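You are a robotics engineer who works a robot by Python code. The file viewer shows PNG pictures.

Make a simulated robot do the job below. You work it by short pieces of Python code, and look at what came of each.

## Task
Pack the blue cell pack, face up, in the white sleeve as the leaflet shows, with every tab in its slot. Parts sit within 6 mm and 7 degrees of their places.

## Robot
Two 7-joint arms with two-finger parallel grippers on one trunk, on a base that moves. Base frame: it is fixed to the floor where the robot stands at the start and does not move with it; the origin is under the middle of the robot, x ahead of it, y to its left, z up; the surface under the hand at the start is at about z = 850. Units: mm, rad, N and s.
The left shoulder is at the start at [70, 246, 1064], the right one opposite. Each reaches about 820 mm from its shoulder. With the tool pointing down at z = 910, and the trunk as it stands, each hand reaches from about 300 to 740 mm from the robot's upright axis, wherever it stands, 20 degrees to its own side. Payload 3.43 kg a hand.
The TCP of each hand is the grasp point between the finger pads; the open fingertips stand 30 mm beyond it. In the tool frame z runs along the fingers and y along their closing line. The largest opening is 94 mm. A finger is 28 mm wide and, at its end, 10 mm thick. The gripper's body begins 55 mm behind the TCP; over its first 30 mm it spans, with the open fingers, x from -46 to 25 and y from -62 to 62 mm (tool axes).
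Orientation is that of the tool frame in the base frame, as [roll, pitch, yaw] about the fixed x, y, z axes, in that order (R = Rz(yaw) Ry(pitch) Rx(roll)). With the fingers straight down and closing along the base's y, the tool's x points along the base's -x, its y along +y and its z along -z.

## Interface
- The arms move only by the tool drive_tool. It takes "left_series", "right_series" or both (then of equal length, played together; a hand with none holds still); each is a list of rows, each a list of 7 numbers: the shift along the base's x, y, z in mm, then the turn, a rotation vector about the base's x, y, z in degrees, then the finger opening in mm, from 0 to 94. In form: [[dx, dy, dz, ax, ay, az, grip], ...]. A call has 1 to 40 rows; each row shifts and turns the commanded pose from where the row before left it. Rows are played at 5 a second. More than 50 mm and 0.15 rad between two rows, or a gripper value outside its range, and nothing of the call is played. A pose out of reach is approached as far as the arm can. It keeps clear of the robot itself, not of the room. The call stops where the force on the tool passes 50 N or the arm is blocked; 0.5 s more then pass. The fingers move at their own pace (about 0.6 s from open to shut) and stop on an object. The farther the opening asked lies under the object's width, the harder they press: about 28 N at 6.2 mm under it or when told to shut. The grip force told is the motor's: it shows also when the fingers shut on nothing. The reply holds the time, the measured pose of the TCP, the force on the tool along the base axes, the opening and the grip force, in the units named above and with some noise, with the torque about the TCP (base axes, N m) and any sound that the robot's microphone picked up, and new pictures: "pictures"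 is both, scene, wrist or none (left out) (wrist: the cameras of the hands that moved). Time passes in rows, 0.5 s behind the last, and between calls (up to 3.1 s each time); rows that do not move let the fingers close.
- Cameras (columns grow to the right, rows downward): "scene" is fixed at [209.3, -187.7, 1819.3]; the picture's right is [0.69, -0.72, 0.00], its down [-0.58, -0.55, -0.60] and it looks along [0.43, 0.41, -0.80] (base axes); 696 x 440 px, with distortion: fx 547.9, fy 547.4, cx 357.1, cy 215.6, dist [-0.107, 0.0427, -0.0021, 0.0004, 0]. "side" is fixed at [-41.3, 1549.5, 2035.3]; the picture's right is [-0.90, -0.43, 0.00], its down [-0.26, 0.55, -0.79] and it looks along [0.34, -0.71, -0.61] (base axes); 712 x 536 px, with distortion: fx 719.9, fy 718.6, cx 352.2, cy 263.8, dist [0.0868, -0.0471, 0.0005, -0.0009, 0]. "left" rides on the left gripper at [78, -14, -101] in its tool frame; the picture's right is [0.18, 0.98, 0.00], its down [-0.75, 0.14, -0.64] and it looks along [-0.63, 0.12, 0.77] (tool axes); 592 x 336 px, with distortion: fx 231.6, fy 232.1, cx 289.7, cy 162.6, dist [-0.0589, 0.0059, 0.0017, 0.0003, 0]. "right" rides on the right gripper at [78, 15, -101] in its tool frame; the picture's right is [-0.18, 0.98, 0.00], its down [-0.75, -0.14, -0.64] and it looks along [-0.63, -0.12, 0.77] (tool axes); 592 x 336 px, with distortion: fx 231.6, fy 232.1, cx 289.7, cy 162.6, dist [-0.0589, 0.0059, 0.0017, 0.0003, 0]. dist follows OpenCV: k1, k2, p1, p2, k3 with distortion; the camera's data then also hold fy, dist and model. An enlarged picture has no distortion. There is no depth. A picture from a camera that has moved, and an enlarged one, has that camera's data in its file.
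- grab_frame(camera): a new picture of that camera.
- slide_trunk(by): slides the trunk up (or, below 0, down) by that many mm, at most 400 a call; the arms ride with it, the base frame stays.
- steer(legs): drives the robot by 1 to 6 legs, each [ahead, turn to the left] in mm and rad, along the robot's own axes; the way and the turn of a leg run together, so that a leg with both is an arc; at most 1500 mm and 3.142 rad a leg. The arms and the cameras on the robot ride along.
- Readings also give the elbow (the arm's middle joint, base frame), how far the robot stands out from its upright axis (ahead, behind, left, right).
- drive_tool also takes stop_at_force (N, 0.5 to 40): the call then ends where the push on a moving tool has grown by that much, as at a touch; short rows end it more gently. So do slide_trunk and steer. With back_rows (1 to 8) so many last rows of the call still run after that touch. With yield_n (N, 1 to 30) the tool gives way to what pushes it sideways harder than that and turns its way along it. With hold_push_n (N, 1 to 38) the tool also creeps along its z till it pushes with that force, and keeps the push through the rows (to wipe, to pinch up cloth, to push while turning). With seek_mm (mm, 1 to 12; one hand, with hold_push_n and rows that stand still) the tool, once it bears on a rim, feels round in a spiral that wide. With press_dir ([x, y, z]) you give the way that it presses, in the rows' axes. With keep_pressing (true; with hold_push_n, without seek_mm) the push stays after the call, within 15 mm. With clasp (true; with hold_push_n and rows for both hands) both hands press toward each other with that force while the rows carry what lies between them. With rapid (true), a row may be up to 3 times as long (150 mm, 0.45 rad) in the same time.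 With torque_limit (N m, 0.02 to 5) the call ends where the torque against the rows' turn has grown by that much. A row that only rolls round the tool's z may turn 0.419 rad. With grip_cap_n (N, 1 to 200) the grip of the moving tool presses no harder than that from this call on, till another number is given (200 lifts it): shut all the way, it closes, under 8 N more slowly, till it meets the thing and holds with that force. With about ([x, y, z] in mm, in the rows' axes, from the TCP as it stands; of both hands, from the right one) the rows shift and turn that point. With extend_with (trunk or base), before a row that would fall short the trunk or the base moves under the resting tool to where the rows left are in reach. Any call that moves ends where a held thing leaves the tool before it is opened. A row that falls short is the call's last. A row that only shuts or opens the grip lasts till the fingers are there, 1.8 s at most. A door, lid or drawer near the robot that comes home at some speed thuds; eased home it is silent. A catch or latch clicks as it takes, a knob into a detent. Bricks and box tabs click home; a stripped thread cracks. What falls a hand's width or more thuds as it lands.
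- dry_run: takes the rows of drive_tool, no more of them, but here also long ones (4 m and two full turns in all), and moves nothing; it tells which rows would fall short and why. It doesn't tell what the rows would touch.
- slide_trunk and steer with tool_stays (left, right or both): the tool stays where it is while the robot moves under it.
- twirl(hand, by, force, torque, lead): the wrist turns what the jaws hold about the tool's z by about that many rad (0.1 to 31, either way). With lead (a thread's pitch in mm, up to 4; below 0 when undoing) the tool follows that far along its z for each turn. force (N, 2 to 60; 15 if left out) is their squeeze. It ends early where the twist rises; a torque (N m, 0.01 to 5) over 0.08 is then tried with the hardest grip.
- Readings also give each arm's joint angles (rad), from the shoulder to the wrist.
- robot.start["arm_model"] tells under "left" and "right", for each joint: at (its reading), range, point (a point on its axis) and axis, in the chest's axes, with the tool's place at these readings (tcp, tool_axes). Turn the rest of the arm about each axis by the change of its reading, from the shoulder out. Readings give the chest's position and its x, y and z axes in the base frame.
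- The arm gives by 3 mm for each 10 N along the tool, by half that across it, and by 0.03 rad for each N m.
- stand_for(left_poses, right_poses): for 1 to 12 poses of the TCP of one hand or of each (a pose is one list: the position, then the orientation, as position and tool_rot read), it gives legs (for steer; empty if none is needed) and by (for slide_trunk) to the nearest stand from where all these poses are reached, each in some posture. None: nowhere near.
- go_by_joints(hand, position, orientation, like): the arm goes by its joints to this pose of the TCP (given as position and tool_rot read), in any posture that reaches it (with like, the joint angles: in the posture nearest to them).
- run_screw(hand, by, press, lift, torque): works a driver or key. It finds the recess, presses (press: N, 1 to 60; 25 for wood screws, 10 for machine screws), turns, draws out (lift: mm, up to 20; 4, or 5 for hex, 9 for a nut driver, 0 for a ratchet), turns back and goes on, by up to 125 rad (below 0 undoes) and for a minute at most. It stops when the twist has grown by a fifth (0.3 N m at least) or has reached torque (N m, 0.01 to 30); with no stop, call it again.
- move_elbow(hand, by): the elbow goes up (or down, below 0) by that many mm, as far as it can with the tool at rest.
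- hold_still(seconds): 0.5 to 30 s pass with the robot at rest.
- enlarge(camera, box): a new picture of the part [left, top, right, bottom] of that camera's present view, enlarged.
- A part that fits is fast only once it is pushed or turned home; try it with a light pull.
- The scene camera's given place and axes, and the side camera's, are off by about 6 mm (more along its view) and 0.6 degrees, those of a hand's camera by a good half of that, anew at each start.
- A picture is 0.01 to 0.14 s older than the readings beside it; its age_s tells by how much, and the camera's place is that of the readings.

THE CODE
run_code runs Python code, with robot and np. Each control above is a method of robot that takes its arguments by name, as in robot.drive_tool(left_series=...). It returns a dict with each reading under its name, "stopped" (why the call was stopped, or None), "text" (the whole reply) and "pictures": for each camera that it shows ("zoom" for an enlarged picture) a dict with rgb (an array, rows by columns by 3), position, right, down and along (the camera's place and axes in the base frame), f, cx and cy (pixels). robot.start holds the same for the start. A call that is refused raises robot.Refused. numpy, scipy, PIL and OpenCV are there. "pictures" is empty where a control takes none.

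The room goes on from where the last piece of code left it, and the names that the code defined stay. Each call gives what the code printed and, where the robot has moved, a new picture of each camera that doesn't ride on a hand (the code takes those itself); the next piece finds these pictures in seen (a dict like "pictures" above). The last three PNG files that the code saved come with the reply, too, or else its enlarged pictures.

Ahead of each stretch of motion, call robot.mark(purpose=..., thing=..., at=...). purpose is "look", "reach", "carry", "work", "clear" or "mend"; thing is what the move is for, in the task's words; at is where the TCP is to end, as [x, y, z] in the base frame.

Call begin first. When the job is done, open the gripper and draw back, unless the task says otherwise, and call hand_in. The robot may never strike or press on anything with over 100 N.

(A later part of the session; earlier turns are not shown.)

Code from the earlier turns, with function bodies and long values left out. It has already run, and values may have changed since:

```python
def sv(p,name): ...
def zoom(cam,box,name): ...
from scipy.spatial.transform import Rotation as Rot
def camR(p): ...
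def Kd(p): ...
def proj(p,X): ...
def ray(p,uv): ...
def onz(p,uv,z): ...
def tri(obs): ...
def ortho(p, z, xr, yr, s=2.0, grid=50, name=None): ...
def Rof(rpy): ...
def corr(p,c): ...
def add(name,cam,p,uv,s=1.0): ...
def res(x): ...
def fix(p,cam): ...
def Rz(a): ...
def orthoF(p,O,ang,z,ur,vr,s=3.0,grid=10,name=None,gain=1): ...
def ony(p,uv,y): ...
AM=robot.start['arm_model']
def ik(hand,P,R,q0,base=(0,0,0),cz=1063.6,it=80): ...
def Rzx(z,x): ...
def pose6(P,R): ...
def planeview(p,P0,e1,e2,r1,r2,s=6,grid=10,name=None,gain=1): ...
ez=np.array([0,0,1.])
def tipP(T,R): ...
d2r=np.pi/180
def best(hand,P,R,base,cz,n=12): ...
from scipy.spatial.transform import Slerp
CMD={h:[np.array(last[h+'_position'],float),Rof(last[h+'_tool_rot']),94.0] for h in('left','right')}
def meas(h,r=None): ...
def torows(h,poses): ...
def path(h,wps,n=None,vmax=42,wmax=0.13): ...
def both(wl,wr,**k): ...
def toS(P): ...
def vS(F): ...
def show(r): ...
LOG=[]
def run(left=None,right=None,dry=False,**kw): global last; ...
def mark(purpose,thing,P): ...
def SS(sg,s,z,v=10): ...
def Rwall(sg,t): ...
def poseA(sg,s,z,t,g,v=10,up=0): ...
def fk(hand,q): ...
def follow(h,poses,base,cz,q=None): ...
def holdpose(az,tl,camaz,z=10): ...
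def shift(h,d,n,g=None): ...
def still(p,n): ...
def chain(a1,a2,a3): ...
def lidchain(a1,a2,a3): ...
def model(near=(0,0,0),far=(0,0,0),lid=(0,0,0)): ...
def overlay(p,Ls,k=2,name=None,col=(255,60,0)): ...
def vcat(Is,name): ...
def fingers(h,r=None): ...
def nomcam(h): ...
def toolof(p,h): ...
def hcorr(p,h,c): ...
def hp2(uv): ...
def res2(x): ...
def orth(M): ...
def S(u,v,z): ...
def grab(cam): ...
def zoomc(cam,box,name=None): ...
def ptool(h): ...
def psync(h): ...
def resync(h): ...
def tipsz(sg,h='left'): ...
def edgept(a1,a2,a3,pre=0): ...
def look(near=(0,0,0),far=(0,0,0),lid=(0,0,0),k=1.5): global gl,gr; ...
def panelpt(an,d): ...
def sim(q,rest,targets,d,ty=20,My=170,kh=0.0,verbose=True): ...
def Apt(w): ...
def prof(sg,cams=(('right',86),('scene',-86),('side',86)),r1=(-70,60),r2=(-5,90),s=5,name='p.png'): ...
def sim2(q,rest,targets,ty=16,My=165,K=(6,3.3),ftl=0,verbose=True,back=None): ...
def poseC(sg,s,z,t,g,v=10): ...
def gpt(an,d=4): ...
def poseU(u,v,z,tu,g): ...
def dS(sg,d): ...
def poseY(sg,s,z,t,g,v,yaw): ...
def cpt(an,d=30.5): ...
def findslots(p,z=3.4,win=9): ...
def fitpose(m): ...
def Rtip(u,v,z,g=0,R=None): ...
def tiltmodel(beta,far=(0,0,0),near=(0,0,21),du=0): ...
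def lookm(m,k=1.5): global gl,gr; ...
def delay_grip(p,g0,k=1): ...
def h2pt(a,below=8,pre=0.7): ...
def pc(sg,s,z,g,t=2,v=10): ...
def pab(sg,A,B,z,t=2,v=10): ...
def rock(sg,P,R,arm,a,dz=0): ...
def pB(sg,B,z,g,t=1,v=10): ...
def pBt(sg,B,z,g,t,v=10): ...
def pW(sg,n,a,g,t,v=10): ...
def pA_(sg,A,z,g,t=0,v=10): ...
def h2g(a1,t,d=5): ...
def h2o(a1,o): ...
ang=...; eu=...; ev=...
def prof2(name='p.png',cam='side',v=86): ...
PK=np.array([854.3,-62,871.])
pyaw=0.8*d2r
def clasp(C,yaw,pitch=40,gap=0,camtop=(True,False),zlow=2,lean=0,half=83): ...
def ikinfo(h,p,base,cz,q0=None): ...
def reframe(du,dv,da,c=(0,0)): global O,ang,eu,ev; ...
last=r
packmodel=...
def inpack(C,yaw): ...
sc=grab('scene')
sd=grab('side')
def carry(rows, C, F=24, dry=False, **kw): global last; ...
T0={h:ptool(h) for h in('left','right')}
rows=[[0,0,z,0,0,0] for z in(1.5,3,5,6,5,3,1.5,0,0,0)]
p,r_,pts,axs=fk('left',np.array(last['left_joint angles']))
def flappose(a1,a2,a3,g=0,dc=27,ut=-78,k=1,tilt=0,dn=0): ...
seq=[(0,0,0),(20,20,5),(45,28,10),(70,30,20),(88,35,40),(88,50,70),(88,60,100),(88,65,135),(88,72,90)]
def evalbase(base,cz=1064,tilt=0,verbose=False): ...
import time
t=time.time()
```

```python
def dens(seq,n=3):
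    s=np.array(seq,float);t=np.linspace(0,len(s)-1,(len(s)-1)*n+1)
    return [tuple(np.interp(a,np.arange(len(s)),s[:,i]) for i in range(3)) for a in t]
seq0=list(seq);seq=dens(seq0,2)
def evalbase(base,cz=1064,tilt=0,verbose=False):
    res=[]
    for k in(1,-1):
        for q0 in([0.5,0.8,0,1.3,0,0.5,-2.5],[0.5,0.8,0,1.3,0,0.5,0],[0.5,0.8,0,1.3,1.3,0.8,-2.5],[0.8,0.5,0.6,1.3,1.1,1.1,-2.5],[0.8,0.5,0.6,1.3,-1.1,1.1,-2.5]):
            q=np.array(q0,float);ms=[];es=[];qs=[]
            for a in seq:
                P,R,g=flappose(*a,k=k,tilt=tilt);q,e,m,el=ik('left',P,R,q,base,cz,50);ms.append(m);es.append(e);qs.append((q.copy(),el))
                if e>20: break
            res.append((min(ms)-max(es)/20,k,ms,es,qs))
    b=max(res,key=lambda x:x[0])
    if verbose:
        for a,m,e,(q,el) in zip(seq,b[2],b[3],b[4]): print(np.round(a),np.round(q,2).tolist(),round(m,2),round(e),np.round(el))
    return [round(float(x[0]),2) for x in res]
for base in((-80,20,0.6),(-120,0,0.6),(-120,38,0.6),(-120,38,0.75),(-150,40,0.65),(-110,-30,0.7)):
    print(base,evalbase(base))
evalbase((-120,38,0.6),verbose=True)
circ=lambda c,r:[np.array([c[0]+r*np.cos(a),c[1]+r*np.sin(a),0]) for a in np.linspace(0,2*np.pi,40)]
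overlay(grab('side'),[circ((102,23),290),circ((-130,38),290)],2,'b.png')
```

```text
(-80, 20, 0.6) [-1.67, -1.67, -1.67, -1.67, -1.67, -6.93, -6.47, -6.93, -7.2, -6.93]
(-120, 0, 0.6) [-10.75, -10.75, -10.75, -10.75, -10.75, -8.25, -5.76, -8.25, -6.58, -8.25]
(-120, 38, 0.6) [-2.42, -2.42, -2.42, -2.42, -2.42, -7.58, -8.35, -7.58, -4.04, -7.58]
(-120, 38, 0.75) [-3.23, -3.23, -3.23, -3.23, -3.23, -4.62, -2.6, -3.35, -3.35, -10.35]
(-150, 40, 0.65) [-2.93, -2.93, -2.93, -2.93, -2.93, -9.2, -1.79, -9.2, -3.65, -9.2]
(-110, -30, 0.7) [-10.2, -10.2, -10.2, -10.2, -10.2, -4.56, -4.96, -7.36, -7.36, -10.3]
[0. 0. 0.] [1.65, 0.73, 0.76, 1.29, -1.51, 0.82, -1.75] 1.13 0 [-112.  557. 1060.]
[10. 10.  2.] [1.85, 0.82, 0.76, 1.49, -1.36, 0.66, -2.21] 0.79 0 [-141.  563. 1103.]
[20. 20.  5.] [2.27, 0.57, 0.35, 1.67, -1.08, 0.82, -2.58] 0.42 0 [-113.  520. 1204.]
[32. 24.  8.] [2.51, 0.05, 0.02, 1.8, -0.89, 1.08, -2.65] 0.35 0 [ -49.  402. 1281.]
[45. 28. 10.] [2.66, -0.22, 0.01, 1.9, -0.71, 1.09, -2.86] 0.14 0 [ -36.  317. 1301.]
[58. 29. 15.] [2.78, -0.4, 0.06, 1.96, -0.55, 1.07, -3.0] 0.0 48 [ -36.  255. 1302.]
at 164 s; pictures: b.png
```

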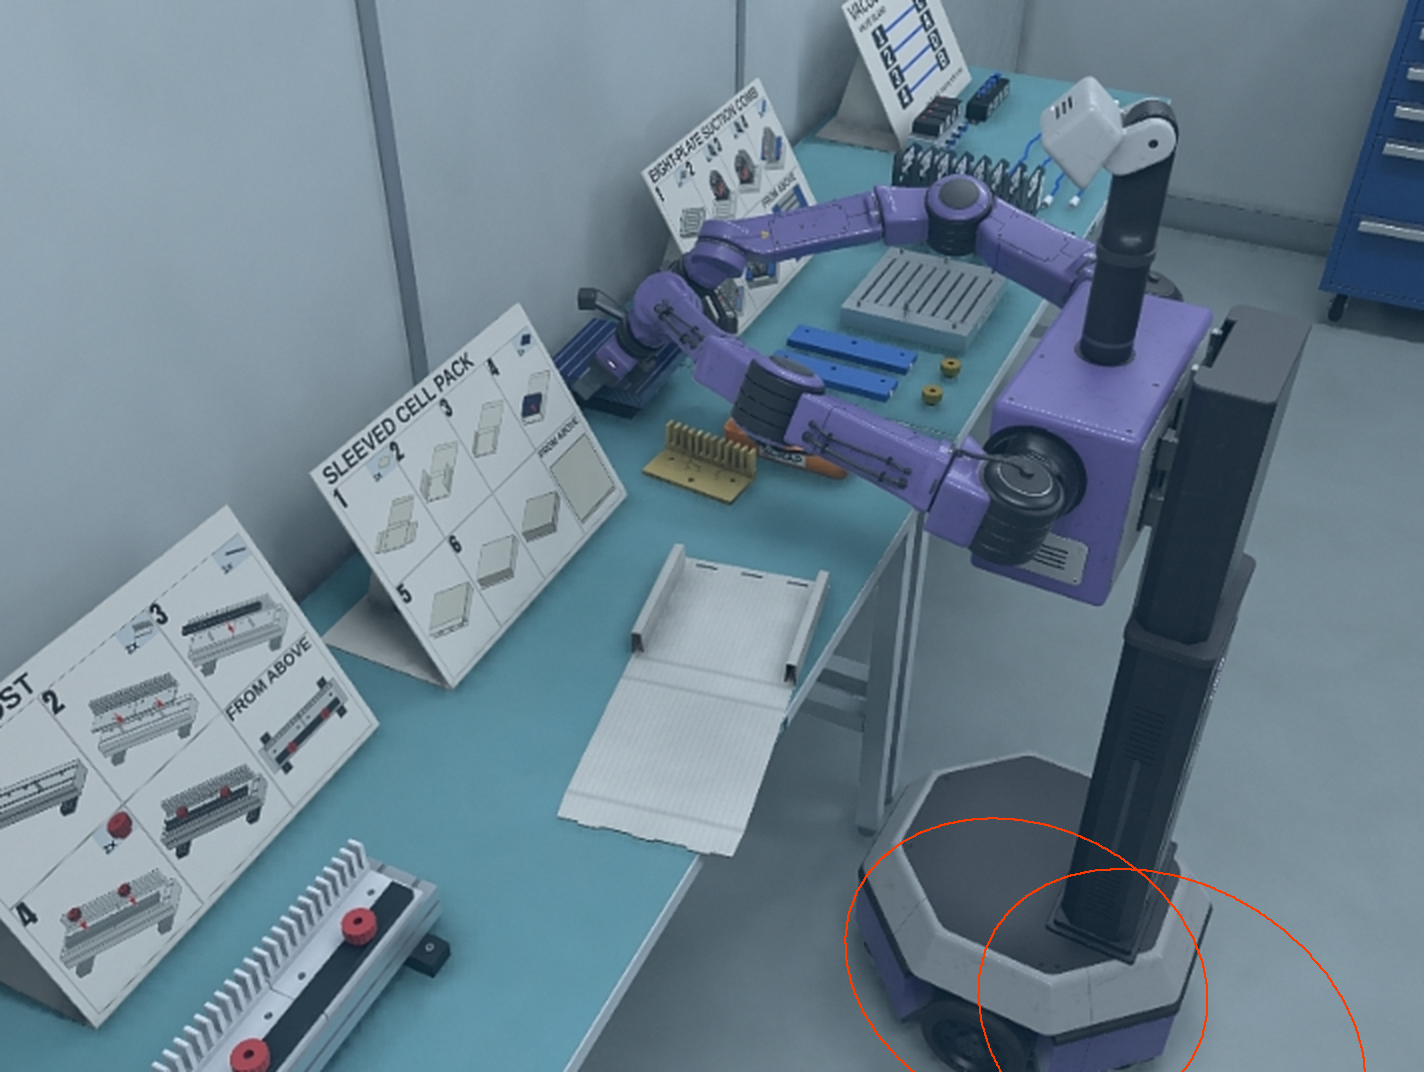

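```python
print(np.round(axs,3))
def trace(base,k,q0,cz=1064,tilt=0,sq=None,verbose=True):
    q=np.array(q0,float);ms=[];es=[]
    for a in (sq or seq):
        P,R,g=flappose(*a,k=k,tilt=tilt);q,e,m,el=ik('left',P,R,q,base,cz,50);ms.append(m);es.append(e)
        if verbose: print(np.round(a),np.round(q,2).tolist(),round(m,2),round(e),np.round(el))
    return min(ms),max(es)
trace((-120,38,0.6),-1,[1.65,0.73,0.76,1.29,-1.51,0.82,1.39])
print()
trace((-120,38,0.6),1,[1.65,0.73,0.76,1.29,1.6,-0.82,1.39])
print()
trace((-120,38,0.6),1,[0.8,0.5,0,1.29,0,0.82,2.9])
```

```text
[[ 0.  -1.  -0. ]
 [-0.2 -0.   1. ]
 [-1.  -0.1 -0.2]
 [ 0.2  0.4 -0.9]
 [-0.7  0.7  0.2]
 [ 0.1  0.6  0.8]
 [-0.6 -0.1  0.8]]
[0. 0. 0.] [1.64, 0.74, 0.78, 1.29, -1.52, 0.81, 1.4] 1.14 0 [-113.  558. 1059.]
[10. 10.  2.] [1.83, 0.84, 0.81, 1.49, -1.37, 0.63, 0.92] 1.03 0 [-144.  564. 1097.]
[20. 20.  5.] [2.01, 0.87, 0.81, 1.67, -1.03, 0.53, 0.27] 0.85 0 [-160.  561. 1132.]
[32. 24.  8.] [2.19, 0.81, 0.75, 1.8, -0.71, 0.57, -0.29] 0.72 0 [-157.  548. 1170.]
[45. 28. 10.] [2.3, 0.7, 0.75, 1.9, -0.46, 0.68, -0.8] 0.61 0 [-142.  529. 1203.]
[58. 29. 15.] [2.31, 0.61, 0.83, 1.96, -0.3, 0.8, -1.28] 0.55 0 [-121.  515. 1217.]
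[70. 30. 20.] [2.26, 0.51, 0.92, 1.99, -0.22, 0.96, -1.73] 0.52 0 [ -92.  501. 1219.]
[79. 32. 30.] [2.23, 0.38, 0.96, 1.99, -0.21, 1.1, -2.14] 0.52 0 [ -59.  480. 1222.]
[88. 35. 40.] [2.27, 0.18, 0.9, 1.96, -0.21, 1.23, -2.42] 0.55 0 [ -26.  436. 1236.]
[88. 42. 55.] [2.37, -0.03, 0.79, 1.94, -0.17, 1.28, -2.62] 0.37 0 [  -6.  379. 1256.]
[88. 50. 70.] [2.44, -0.24, 0.69, 1.91, -0.12, 1.3, -2.81] 0.16 0 [  10.  319. 1261.]
[88. 55. 85.] [2.49, -0.4, 0.61, 1.89, -0.07, 1.3, -3.0] 0.0 0 [  17.  274. 1256.]
[ 88.  60. 100.] [2.55, -0.4, 0.52, 1.89, -0.03, 1.32, -3.0] 0.0 167 [   8.  270. 1266.]
[ 88.  62. 118.] [2.59, -0.4, 0.43, 1.92, -0.04, 1.36, -3.0] 0.0 314 [   1.  268. 1273.]
[ 88.  65. 135.] [2.57, -0.4, 0.31, 1.96, -0.06, 1.51, -3.0] 0.0 475 [   5.  275. 1269.]
[ 88.  68. 112.] [2.53, -0.4, 0.41, 1.9, -0.04, 1.43, -3.0] 0.0 354 [  12.  276. 1262.]
[88. 72. 90.] [2.44, -0.4, 0.49, 1.85, -0.05, 1.42, -3.0] 0.0 239 [  26.  283. 1246.]

[0. 0. 0.] [1.51, 0.81, 1.01, 1.29, 1.89, -0.69, 1.75] 0.97 0 [-132.  562. 1035.]
[10. 10.  2.] [1.68, 0.91, 1.03, 1.49, 2.0, -0.52, 1.15] 0.86 0 [-158.  568. 1071.]
[20. 20.  5.] [1.93, 0.91, 0.92, 1.67, 2.38, -0.48, 0.45] 0.48 0 [-167.  565. 1116.]
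[32. 24.  8.] [2.28, 0.72, 0.61, 1.8, 2.69, -0.64, 0.19] 0.17 0 [-146.  534. 1195.]
[45. 28. 10.] [2.51, 0.43, 0.44, 1.9, 2.86, -0.8, 0.04] 0.0 34 [-115.  472. 1266.]
[58. 29. 15.] [2.46, 0.47, 0.63, 1.98, 2.86, -0.85, -0.57] 0.0 144 [-113.  480. 1257.]
[70. 30. 20.] [1.0, 0.52, 2.19, 2.08, 2.86, -1.1, -2.4] 0.0 287 [-79. 512. 937.]
[79. 32. 30.] [0.68, 0.15, 2.42, 2.05, 2.86, -1.13, -3.0] 0.0 209 [-50. 413. 854.]
[88. 35. 40.] [0.86, 0.26, 2.15, 2.01, 2.86, -1.18, -3.0] 0.0 171 [-42. 451. 890.]
[88. 42. 55.] [1.11, 0.35, 1.85, 1.98, 2.86, -1.24, -3.0] 0.0 171 [-32. 486. 946.]
[88. 50. 70.] [1.37, 0.37, 1.54, 1.97, 2.86, -1.3, -3.0] 0.0 190 [ -17.  499. 1008.]
[88. 55. 85.] [1.62, 0.33, 1.27, 1.97, 2.86, -1.35, -3.0] 0.0 225 [  -4.  495. 1070.]
[ 88.  60. 100.] [1.86, 0.22, 1.02, 1.98, 2.86, -1.37, -3.0] 0.0 268 [   8.  471. 1132.]
[ 88.  62. 118.] [2.12, 0.05, 0.79, 2.03, 2.86, -1.37, -3.0] 0.0 319 [  15.  422. 1199.]
[ 88.  65. 135.] [2.38, -0.2, 0.61, 2.07, 2.86, -1.33, -3.0] 0.0 366 [  15.  338. 1250.]
[ 88.  68. 112.] [2.07, 0.04, 0.8, 2.0, 2.86, -1.39, -3.0] 0.0 321 [  24.  421. 1184.]
[88. 72. 90.] [1.76, 0.16, 1.02, 1.91, 2.86, -1.42, -3.0] 0.0 258 [  24.  461. 1103.]

[0. 0. 0.] [1.56, 0.79, 0.93, 1.31, -1.55, 0.72, 3.0] 0.0 455 [-127.  561. 1044.]
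[10. 10.  2.] [0.84, 0.88, 2.21, 1.49, -0.27, 0.01, 2.58] 0.35 0 [-185.  545.  943.]
[20. 20.  5.] [1.18, 0.99, 1.89, 1.67, -0.21, 0.22, 2.25] 0.68 0 [-187.  565. 1004.]
[32. 24.  8.] [1.51, 0.99, 1.6, 1.8, -0.18, 0.41, 1.96] 0.72 0 [-178.  570. 1055.]
[45. 28. 10.] [1.74, 0.91, 1.42, 1.9, -0.15, 0.61, 1.64] 0.61 0 [-157.  567. 1094.]
[58. 29. 15.] [1.87, 0.8, 1.32, 1.96, -0.16, 0.8, 1.34] 0.55 0 [-129.  556. 1123.]
[70. 30. 20.] [1.94, 0.65, 1.26, 1.99, -0.19, 0.98, 1.04] 0.52 0 [ -94.  539. 1146.]
[79. 32. 30.] [1.98, 0.5, 1.21, 1.99, -0.24, 1.13, 0.71] 0.52 0 [ -60.  516. 1160.]
[88. 35. 40.] [1.96, 0.36, 1.17, 1.96, -0.3, 1.26, 0.36] 0.55 0 [ -26.  492. 1161.]
[88. 42. 55.] [1.93, 0.28, 1.15, 1.94, -0.35, 1.34, -0.02] 0.57 0 [  -7.  478. 1153.]
[88. 50. 70.] [1.87, 0.22, 1.13, 1.91, -0.42, 1.39, -0.41] 0.6 0 [   8.  470. 1136.]
[88. 55. 85.] [1.8, 0.21, 1.13, 1.89, -0.49, 1.42, -0.77] 0.61 0 [  14.  469. 1117.]
[ 88.  60. 100.] [1.74, 0.21, 1.13, 1.87, -0.54, 1.43, -1.13] 0.61 0 [  17.  470. 1099.]
[ 88.  62. 118.] [1.71, 0.22, 1.13, 1.87, -0.57, 1.42, -1.48] 0.63 0 [  14.  474. 1090.]
[ 88.  65. 135.] [1.7, 0.23, 1.12, 1.87, -0.59, 1.41, -1.82] 0.64 0 [  12.  477. 1088.]
[ 88.  68. 112.] [1.51, 0.25, 1.26, 1.84, -0.67, 1.4, -1.63] 0.65 0 [  10.  479. 1038.]
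[88. 72. 90.] [1.36, 0.24, 1.37, 1.81, -0.74, 1.39, -1.4] 0.64 0 [  7. 473. 999.]
at 164 s; pictures: none, as the robot has not moved
```

```python
seq=dens(seq0,2)
for base in((-120,38,0.6),(-150,40,0.5),(-120,38,0.4),(-180,42,0.6)):
    for cz in(1064,980,900,840):
        out=[trace(base,1,q0,cz,verbose=False) for q0 in([0.8,0.5,0,1.29,0,0.82,2.9],[1.2,0.8,1.2,1.3,0.8,0.5,2.2])]
        print(base,cz,np.round(out,2).tolist())
trace((-120,38,0.6),1,[1.2,0.8,1.2,1.3,0.8,0.5,2.2],860)
```

```text
(-120, 38, 0.6) 1064 [[0.0, 454.93], [0.34, 0.0]]
(-120, 38, 0.6) 980 [[0.0, 834.65], [0.41, 0.0]]
(-120, 38, 0.6) 900 [[0.0, 1187.84], [0.59, 0.0]]
(-120, 38, 0.6) 840 [[0.63, 0.0], [0.63, 0.0]]
(-150, 40, 0.5) 1064 [[0.0, 441.73], [0.2, 0.0]]
(-150, 40, 0.5) 980 [[0.0, 1216.69], [0.27, 0.0]]
(-150, 40, 0.5) 900 [[0.0, 394.98], [0.51, 0.0]]
(-150, 40, 0.5) 840 [[0.0, 418.35], [0.66, 0.0]]
(-120, 38, 0.4) 1064 [[0.0, 424.28], [0.0, 398.18]]
(-120, 38, 0.4) 980 [[0.0, 408.57], [0.0, 191.9]]
(-120, 38, 0.4) 900 [[0.0, 2.37], [0.11, 0.0]]
(-120, 38, 0.4) 840 [[0.0, 0.29], [0.44, 0.0]]
(-180, 42, 0.6) 1064 [[0.38, 0.0], [0.47, 0.0]]
(-180, 42, 0.6) 980 [[0.52, 0.0], [0.52, 0.0]]
(-180, 42, 0.6) 900 [[0.53, 0.0], [0.53, 0.0]]
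(-180, 42, 0.6) 840 [[0.52, 0.0], [0.52, 0.0]]
[0. 0. 0.] [1.4, 1.02, 1.78, 1.54, 0.72, 0.09, 2.29] 0.72 0 [-189.  570.  836.]
[10. 10.  2.] [1.83, 1.01, 1.43, 1.55, 0.83, 0.13, 1.98] 0.96 0 [-188.  568.  901.]
[20. 20.  5.] [2.11, 0.94, 1.25, 1.58, 0.89, 0.23, 1.65] 0.86 0 [-183.  556.  951.]
[32. 24.  8.] [2.21, 0.87, 1.27, 1.62, 0.87, 0.38, 1.35] 0.76 0 [-172.  545.  978.]
[45. 28. 10.] [2.24, 0.78, 1.35, 1.65, 0.79, 0.55, 1.07] 0.73 0 [-154.  534.  995.]
[58. 29. 15.] [2.24, 0.69, 1.42, 1.69, 0.68, 0.7, 0.81] 0.73 0 [-133.  523. 1007.]
[70. 30. 20.] [2.23, 0.58, 1.47, 1.72, 0.56, 0.84, 0.56] 0.74 0 [-108.  508. 1016.]
[79. 32. 30.] [2.22, 0.49, 1.48, 1.75, 0.45, 0.96, 0.26] 0.74 0 [ -86.  494. 1021.]
[88. 35. 40.] [2.21, 0.4, 1.47, 1.78, 0.34, 1.07, -0.03] 0.73 0 [ -63.  478. 1023.]
[88. 42. 55.] [2.19, 0.35, 1.45, 1.81, 0.26, 1.12, -0.36] 0.71 0 [ -50.  471. 1020.]
[88. 50. 70.] [2.16, 0.31, 1.42, 1.83, 0.17, 1.17, -0.7] 0.68 0 [ -39.  466. 1015.]
[88. 55. 85.] [2.14, 0.3, 1.4, 1.86, 0.11, 1.2, -1.01] 0.66 0 [ -33.  466. 1009.]
[ 88.  60. 100.] [2.12, 0.29, 1.37, 1.87, 0.06, 1.22, -1.33] 0.64 0 [ -29.  466. 1004.]
[ 88.  62. 118.] [2.11, 0.31, 1.35, 1.89, 0.03, 1.22, -1.65] 0.62 0 [ -31.  469. 1002.]
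[ 88.  65. 135.] [2.13, 0.31, 1.32, 1.9, 0.03, 1.21, -1.96] 0.61 0 [ -34.  470. 1005.]
[ 88.  68. 112.] [1.98, 0.3, 1.43, 1.89, -0.06, 1.29, -1.76] 0.62 0 [-16. 477. 969.]
[88. 72. 90.] [1.86, 0.27, 1.51, 1.88, -0.14, 1.36, -1.53] 0.63 0 [ -1. 476. 941.]
at 164 s; pictures: none, as the robot has not moved
```

```python
def bnow(): return np.array(last['robot x, y, heading'],float)
def emu(p,base,dz=0):
    b=bnow();M=Rz(b[2]-base[2]);return (M@(p[0]-[base[0],base[1],0])+[b[0],b[1],-dz],M@p[1],p[2])
for base,dz in(((-165,20,0.62),0),((-170,41,0.62),0),((-170,41,0.7),0),((-170,41,0.62),-100),((-200,43,0.62),0)):
    pl_,pr_=clasp(S(0,0,3.4),ang)
    up=(pl_[0]+ev*30+ez*50,pl_[1],0)
    st=flappose(0,0,0,ut=-125)
    mid=((up[0]+st[0])/2+ez*50,Slerp([0,1],Rot.from_matrix([up[1],st[1]]))(0.6).as_matrix(),0)
    ps=[pl_,up,mid,st]+[flappose(*a) for a in seq]
    print(base,dz);r_=run([emu(p,base,dz) for p in ps],dry=True)
print(r_.keys())
```

```text
(-165, 20, 0.62) 0
left hand would fall short: row 9, 10, 11, 12, 13, 14, 15, 16, 17, 18, 19, 20, 21 (row 9: joint 5 at its end (1 is at the shoulder); short by 15.0 mm and 0.07 rad; another posture of the arm reaches the last pose; with extend_with the robot looks for a place from which the rows are in reach)
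(-170, 41, 0.62) 0
left hand would fall short: row 12, 13, 14, 15, 16, 17, 18, 19, 20, 21 (row 12: the arm would meet the other arm; short by 38.0 mm and 0.279 rad; another posture of the arm reaches the last pose; with extend_with the robot looks for a place from which the rows are in reach)
(-170, 41, 0.7) 0
left hand would fall short: row 1, 2, 9, 10, 11, 12, 13, 14, 15, 16, 17, 18, 19, 20, 21 (row 1: the arm would meet the other arm; short by 19.0 mm and 0.07 rad; another posture of the arm reaches the last pose; with extend_with the robot looks for a place from which the rows are in reach)
(-170, 41, 0.62) -100
left hand would fall short: row 14, 15, 16, 17, 18, 19, 20, 21 (row 14: the arm would meet the other arm; short by 11.0 mm and 0.14 rad; another posture of the arm reaches the last pose; with extend_with the robot looks for a place from which the rows are in reach)
(-200, 43, 0.62) 0
left hand would fall short: row 1, 2, 9, 10, 11, 12, 13, 14, 15, 16, 17, 18, 19, 20, 21 (row 1: the arm is stretched; short by 23.0 mm and 0.087 rad; another posture of the arm reaches the last pose; with extend_with the robot looks for a place from which the rows are in reach)
dict_keys(['stopped', 'text', 'left hand would fall short', 'pictures'])
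at 164 s; pictures: scene, side
```

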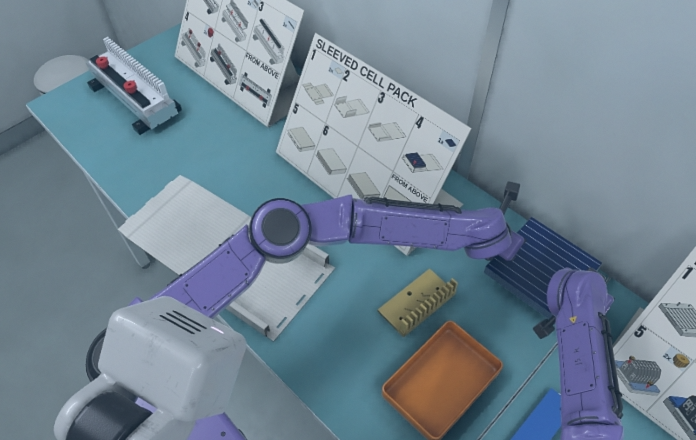

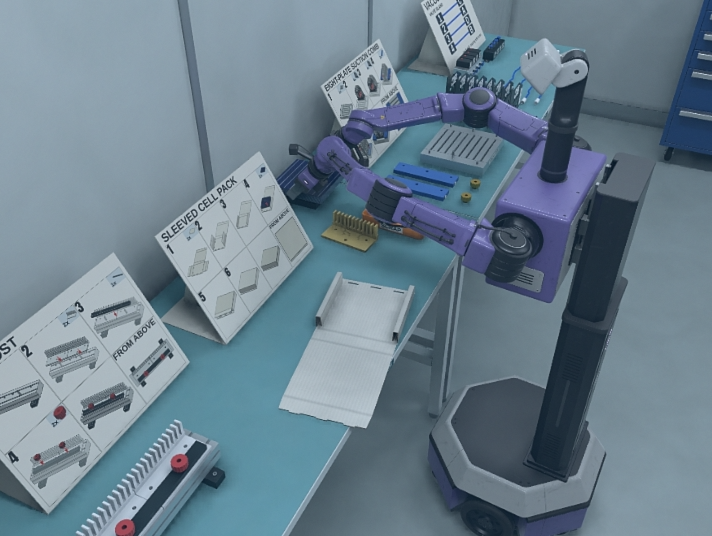

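```python
def dry(l,r):
    a={}
    if l:a['left_series']=torows('left',l)
    if r:a['right_series']=torows('right',r)
    t=robot.dry_run(**a)['text']
    import re
    return re.sub(r'; (another posture|with extend_with)[^;)]*','',t).replace('\n',' | ')
def plan(k=1):
    pl_,pr_=clasp(S(0,0,3.4),ang)
    up=(pl_[0]+ev*30+ez*50,pl_[1],0);upr=(pr_[0]-ev*30+ez*50,pr_[1],0);wr=(pr_[0]-ev*110+ez*70+eu*30,pr_[1],0)
    st=flappose(0,0,0,ut=-125,k=k)
    mid=((up[0]+st[0])/2+ez*50,Slerp([0,1],Rot.from_matrix([up[1],st[1]]))(0.6).as_matrix(),0)
    ps=[pl_,up,mid,st]+[flappose(*a,k=k) for a in seq]
    return ps,[pr_,upr]+[wr]*(len(ps)-2)
ps,pr2=plan()
for base in((-130,38,0.55),(-130,38,0.65),(-160,40,0.55),(-160,40,0.65),(-100,36,0.65)):
    for dz in(0,-80,-160):
        print(base,dz,dry([emu(p,base,dz) for p in ps],[emu(p,base,dz) for p in pr2]))
```

```text
(-130, 38, 0.55) 0 every row is in reach
(-130, 38, 0.55) -80 every row is in reach
(-130, 38, 0.55) -160 every row is in reach
(-130, 38, 0.65) 0 every row is in reach
(-130, 38, 0.65) -80 every row is in reach
(-130, 38, 0.65) -160 every row is in reach
(-160, 40, 0.55) 0 every row is in reach
(-160, 40, 0.55) -80 every row is in reach
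(-160, 40, 0.55) -160 every row is in reach
(-160, 40, 0.65) 0 every row is in reach
(-160, 40, 0.65) -80 every row is in reach
(-160, 40, 0.65) -160 left hand would fall short: row 2 (row 2: the arm is stretched; short by 39.0 mm and 0.0 rad; the last pose is in reach with the trunk moved by -100.0 mm)
(-100, 36, 0.65) 0 every row is in reach
(-100, 36, 0.65) -80 every row is in reach
(-100, 36, 0.65) -160 every row is in reach
at 164 s; pictures: scene, side
```

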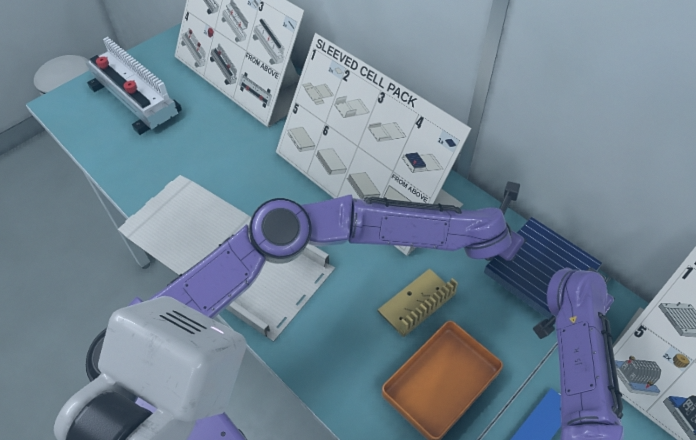

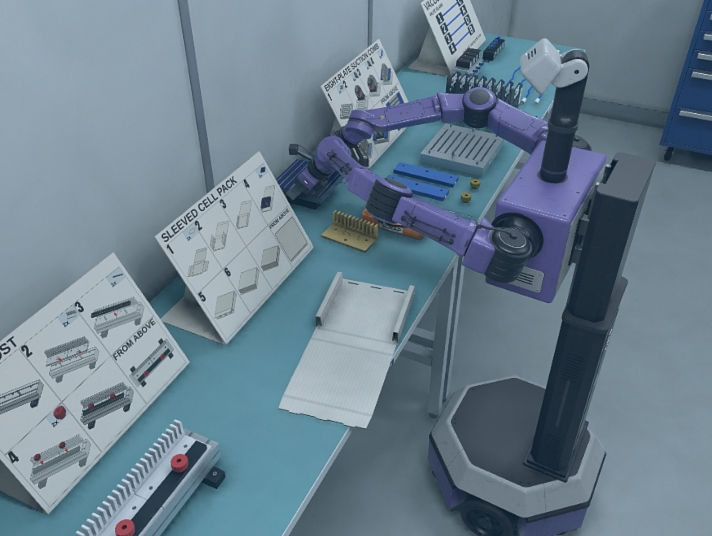

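```python
def ease(N):
    w=np.minimum(1,np.minimum(np.arange(1,N+1),np.arange(N,0,-1))/3);return w/w.sum()
Cp=PK+[3,-0.5,20.6]
BT=np.array([-130,38.7,0.57]);b=bnow()
M=Rz(b[2]-BT[2]);Ct=M@(S(0,0,85)-[BT[0],BT[1],0])+[b[0],b[1],0];dy=ang+b[2]-BT[2]-pyaw
print(Ct,dy/d2r)
N=14;w=ease(N);wz=np.r_[ease(10),np.zeros(4)]
rows=[[(Ct-Cp)[0]*a,(Ct-Cp)[1]*a,(Ct-Cp)[2]*c,0,0,dy/d2r*a] for a,c in zip(w,wz)]
r=carry(rows,Cp+[0,0,11],dry=True)
if 'every row' in r['text']:
    mark('carry','blue cell pack',Ct+Rz(dy)@(meas('right')[0]-Cp))
    r=carry(rows,Cp+[0,0,11],F=26)
    lookm(packmodel(Ct,pyaw+dy));inpack(Ct,pyaw+dy)
```

```text
[ 777.1 -100.4  935.3] -28.85601778298318
every row is in reach
t 167.6 stopped: None
  left tcp [806.4 -12.1 969.2] tipS [ 280.3 -409.3   95.7] err [-48.  -35.   43.5] F [15.5 20.3 -5.9] M [0.33, -0.19, -0.1] w 0.0 g 21.4
  right tcp [ 720.  -175.6  968.3] tipS [ 169.8 -559.1   94.9] err [-132.4   -0.9   41.8] F [-14.  -20.9  -5. ] M [-0.23, 0.26, -0.02] w 0.2 g 21.2
   left joints allow a turn about the tool's z of : [3.316, -2.793]
   right joints allow a turn about the tool's z of : [6.109, -1.047]
left low corner in pack frame [-8.2 91.4  2.7] rot err [1.  0.  0.7] F [12.3, 22.4, -5.9]
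right low corner in pack frame [ -6.4 -93.2   3.1] rot err [-0.7  0.9 -0.3] F [-10.7, -22.7, -5.0]
at 168 s; pictures: scene, side, h.png
```

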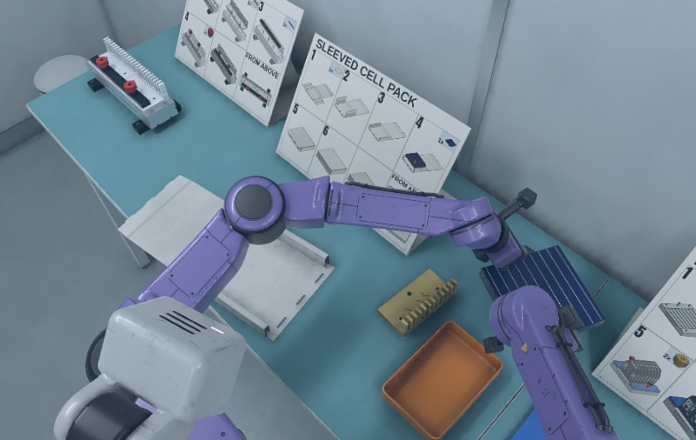

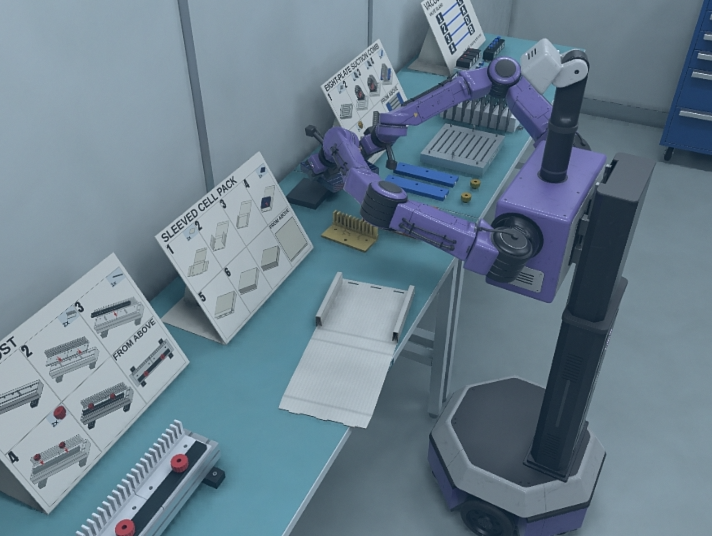

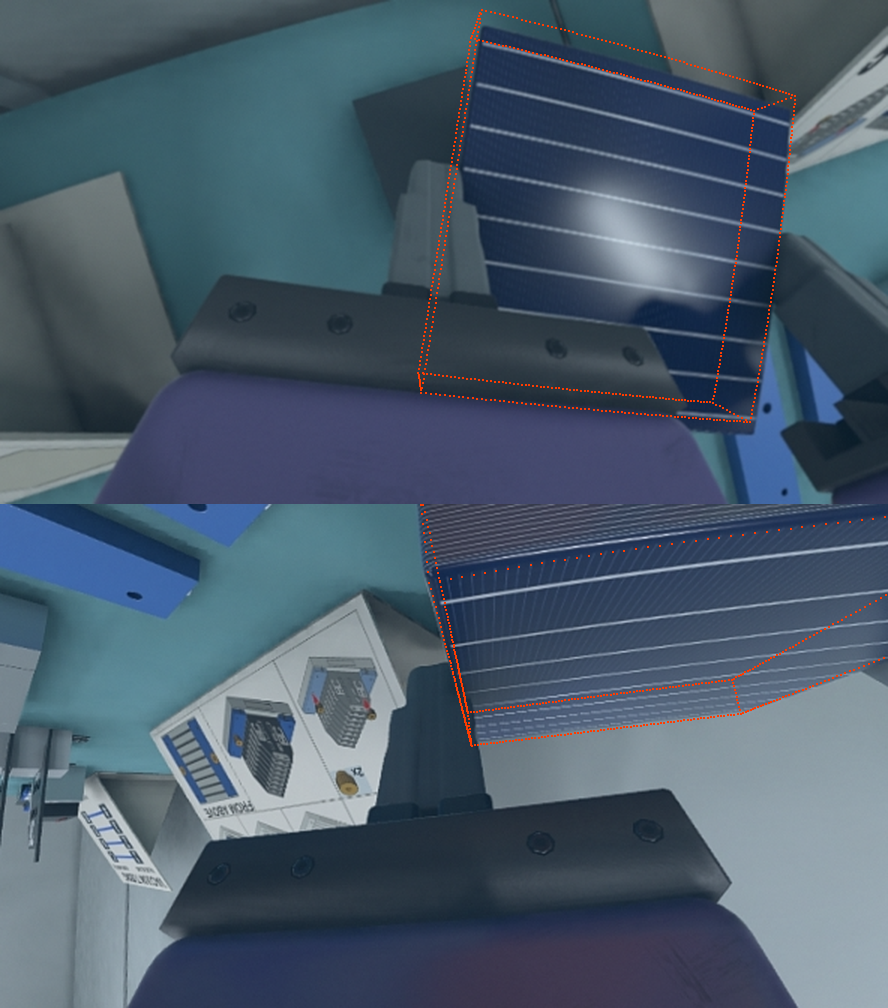

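```python
b0=bnow()
mark('carry','blue cell pack',clasp(S(0,0,85),ang)[1][0])
last=robot.steer(legs=[[-228,0],[0,float(BT[2]-b0[2])]]);show(last)
b1=bnow();print(b1)
for h in('left','right'):
    CMD[h][1]=Rz(b1[2]-b0[2])@CMD[h][1];psync(h)
def packnow():
    cs=[]
    for h in('left','right'):
        P,R=ptool(h);c=[P+R@np.array([k*14,0,30]) for k in(-1,1)];cs.append(min(c,key=lambda x:x[2]))
    d=cs[0]-cs[1];y=np.arctan2(-d[0],d[1]);return (cs[0]+cs[1])/2+Rz(y)@np.array([1.5,0,-2.7]),y
Cn,yn=packnow();print(toS(Cn),(yn-ang)/d2r)
W9=(90,90,90)
lookm(packmodel(Cn,yn)+model(W9,W9))
```

```text
t 177.7 stopped: None
  left tcp [466.  418.5 968.7] tipS [11.2 78.2 95.3] err [-271.4  476.6   -1.4] F [-1.1 25.9 -5.6] M [0.4, 0.04, -0.16] w 0.0 g 21.8
  right tcp [491.  236.4 969.1] tipS [   8.8 -106.7   95.7] err [-165.7  441.2   -1.3] F [  1.  -25.9  -5. ] M [-0.37, 0.1, 0.06] w 0.2 g 21.7
[-124.5   39.5    0.6]
[  0.1 -13.2  85. ] -0.6100397112345789
at 178 s; pictures: scene, side, h.png
```

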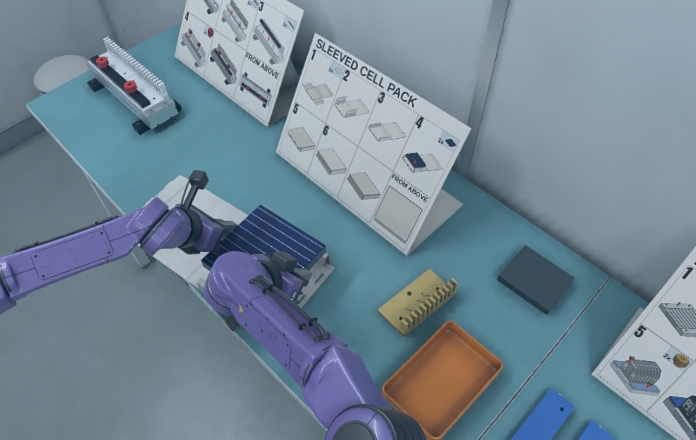

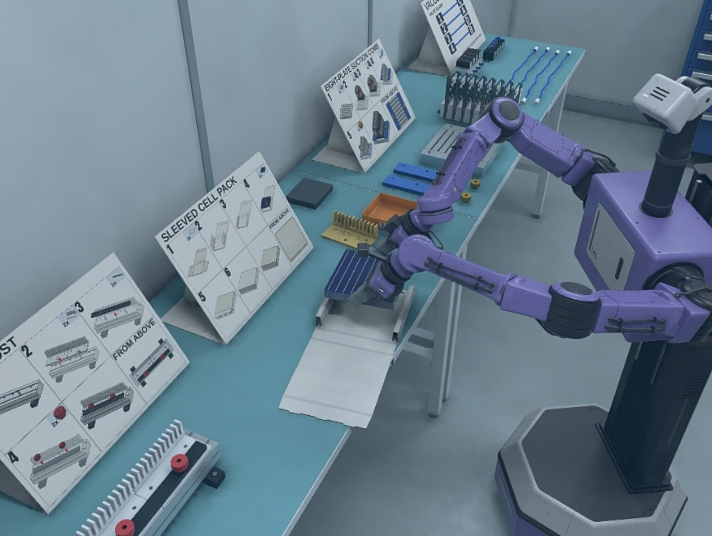

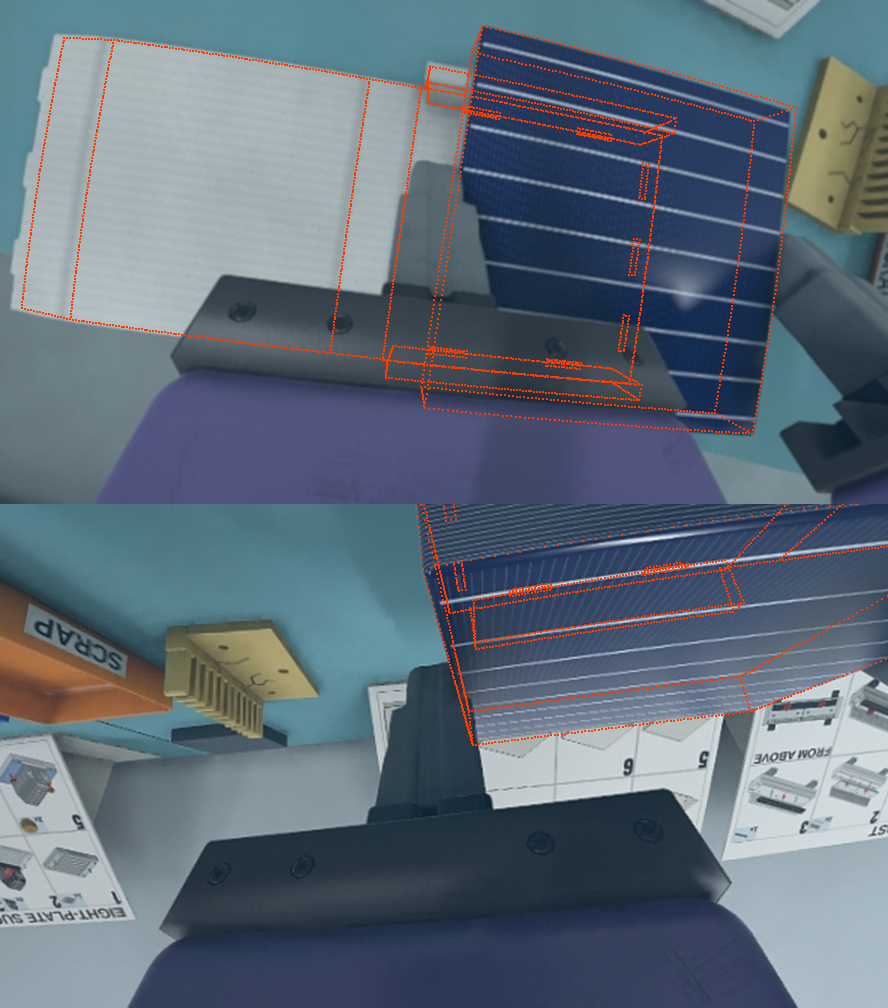

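```python
def zbox(cam,pts,m=12):
    uv=proj(grab(cam),np.array(pts));return [uv[:,0].min()-m,uv[:,1].min()-m,uv[:,0].max()+m,uv[:,1].max()+m]
def wallmodel():
    Ls=[]
    for sg in(-1,1):
        Ls.append([S(sg*a,b,36.5) for a,b in((86.8,-87.5),(100.5,-87.5),(100.5,87.5),(86.8,87.5),(86.8,-87.5))])
        for v in(-87.5,87.5):
            for a in(86.8,100.5): Ls.append([S(sg*a,v,36.5),S(sg*a,v,3)])
    return Ls+model(None,None)
def look2(m,pts=None):
    global zs,zd
    pts=pts or [S(a,b,c) for a in(-105,105) for b in(-110,100) for c in(0,100)]
    zs=zoomc('scene',zbox('scene',pts,4));zd=zoomc('side',zbox('side',pts,4))
    overlay(zs,m,1100/zs['rgb'].shape[1],'a.png');overlay(zd,m,1100/zd['rgb'].shape[1],'b.png')
look2(packmodel(Cn,yn)+wallmodel())
```

```text
at 178 s; pictures: a.png, b.png
```

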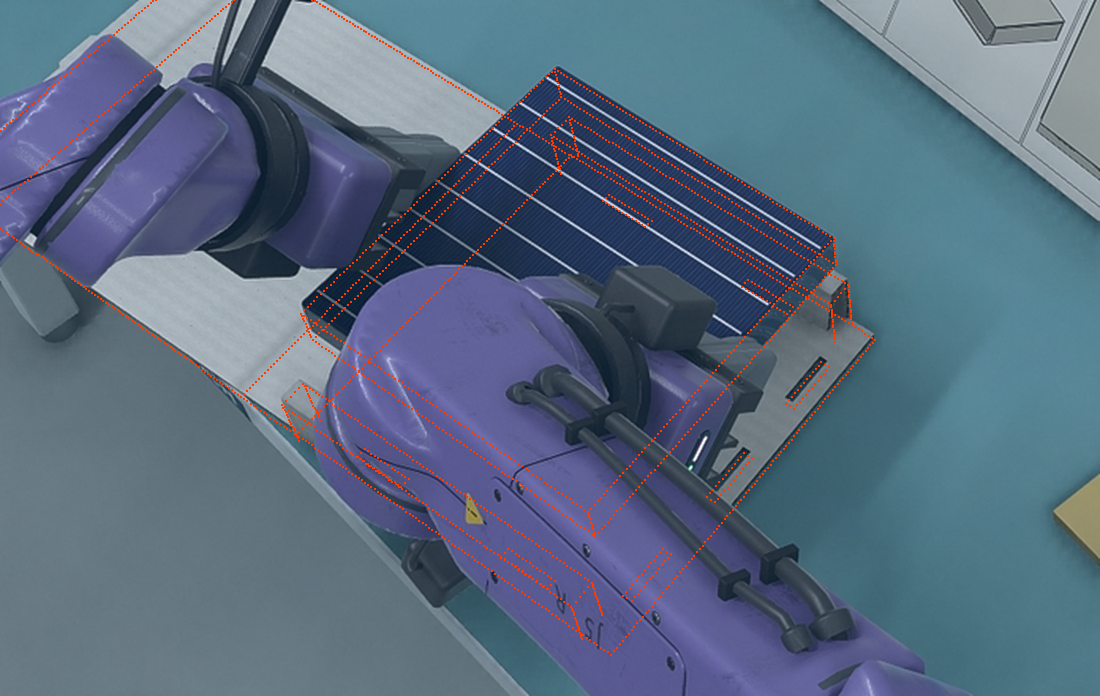

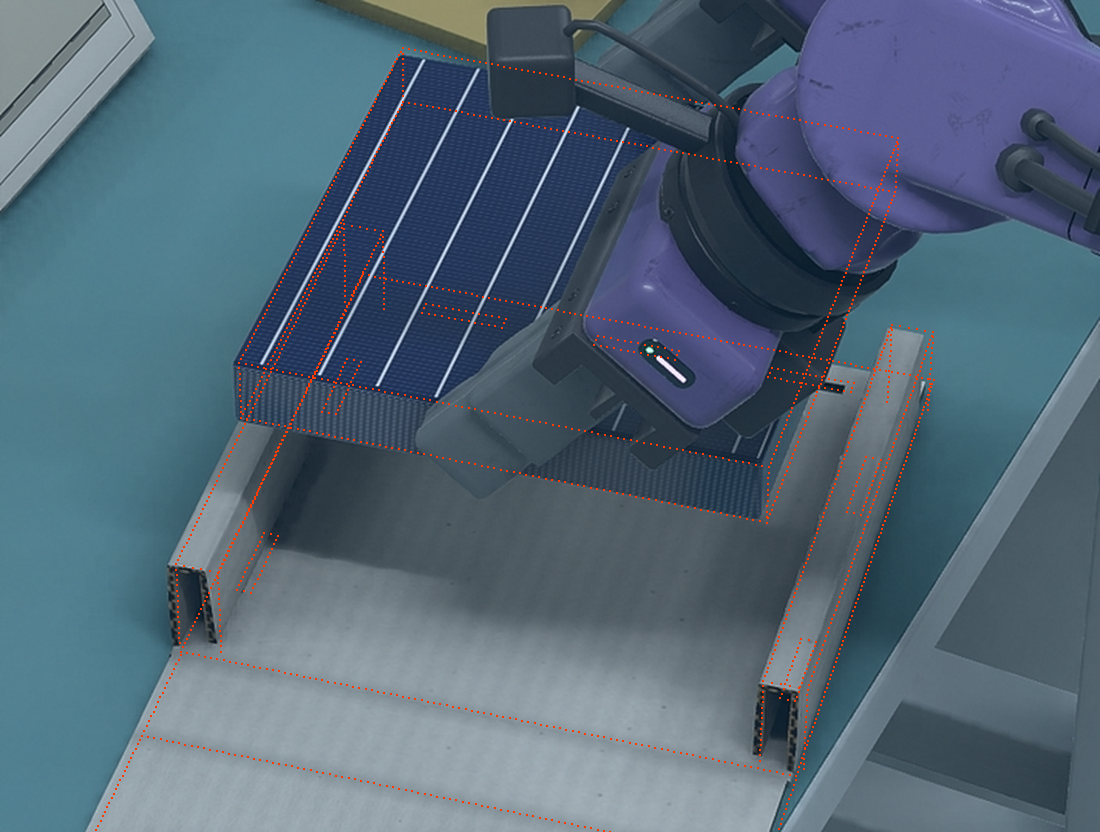

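```python
d=S(1,1.2,43)-Cn;dyw=0.5
w=ease(7)
mark('carry','blue cell pack',meas('right')[0]+d)
r=carry([[*(d*a),0,0,dyw*a] for a in w],Cn+[0,0,11],F=26)
Cn,yn=packnow();print(toS(Cn),(yn-ang)/d2r);inpack(Cn,yn)
m=packmodel(Cn,yn)+wallmodel();lookm(m);look2(m,[S(a,b,c) for a in(-105,105) for b in(-110,100) for c in(0,60)])
```

```text
t 179.6 stopped: None
  left tcp [463.6 433.8 926.4] tipS [11.1 94.  53. ] err [  0.7  13.7 -44.1] F [ 0.3 26.  -6.2] M [0.41, 0.03, -0.17] w 0.0 g 21.9
  right tcp [489.5 251.8 926.6] tipS [  9.5 -91.2  53.1] err [  1.2  15.5 -42.9] F [  0.6 -26.2  -6.1] M [-0.42, 0.11, 0.05] w 0.2 g 21.9
   left joints allow a turn about the tool's z of : [3.316, -3.316]
   right joints allow a turn about the tool's z of : [6.109, -1.222]
[-0.2  1.7 41.9] 0.14055751890875806
left low corner in pack frame [-1.5 93.2  3.3] rot err [0.8 0.5 1. ] F [-3.6, 25.8, -6.2]
right low corner in pack frame [ -1.5 -93.2   2.1] rot err [-1.2  0.4 -0.6] F [4.5, -25.8, -6.1]
at 180 s; pictures: scene, side, h.png, a.png, b.png
```

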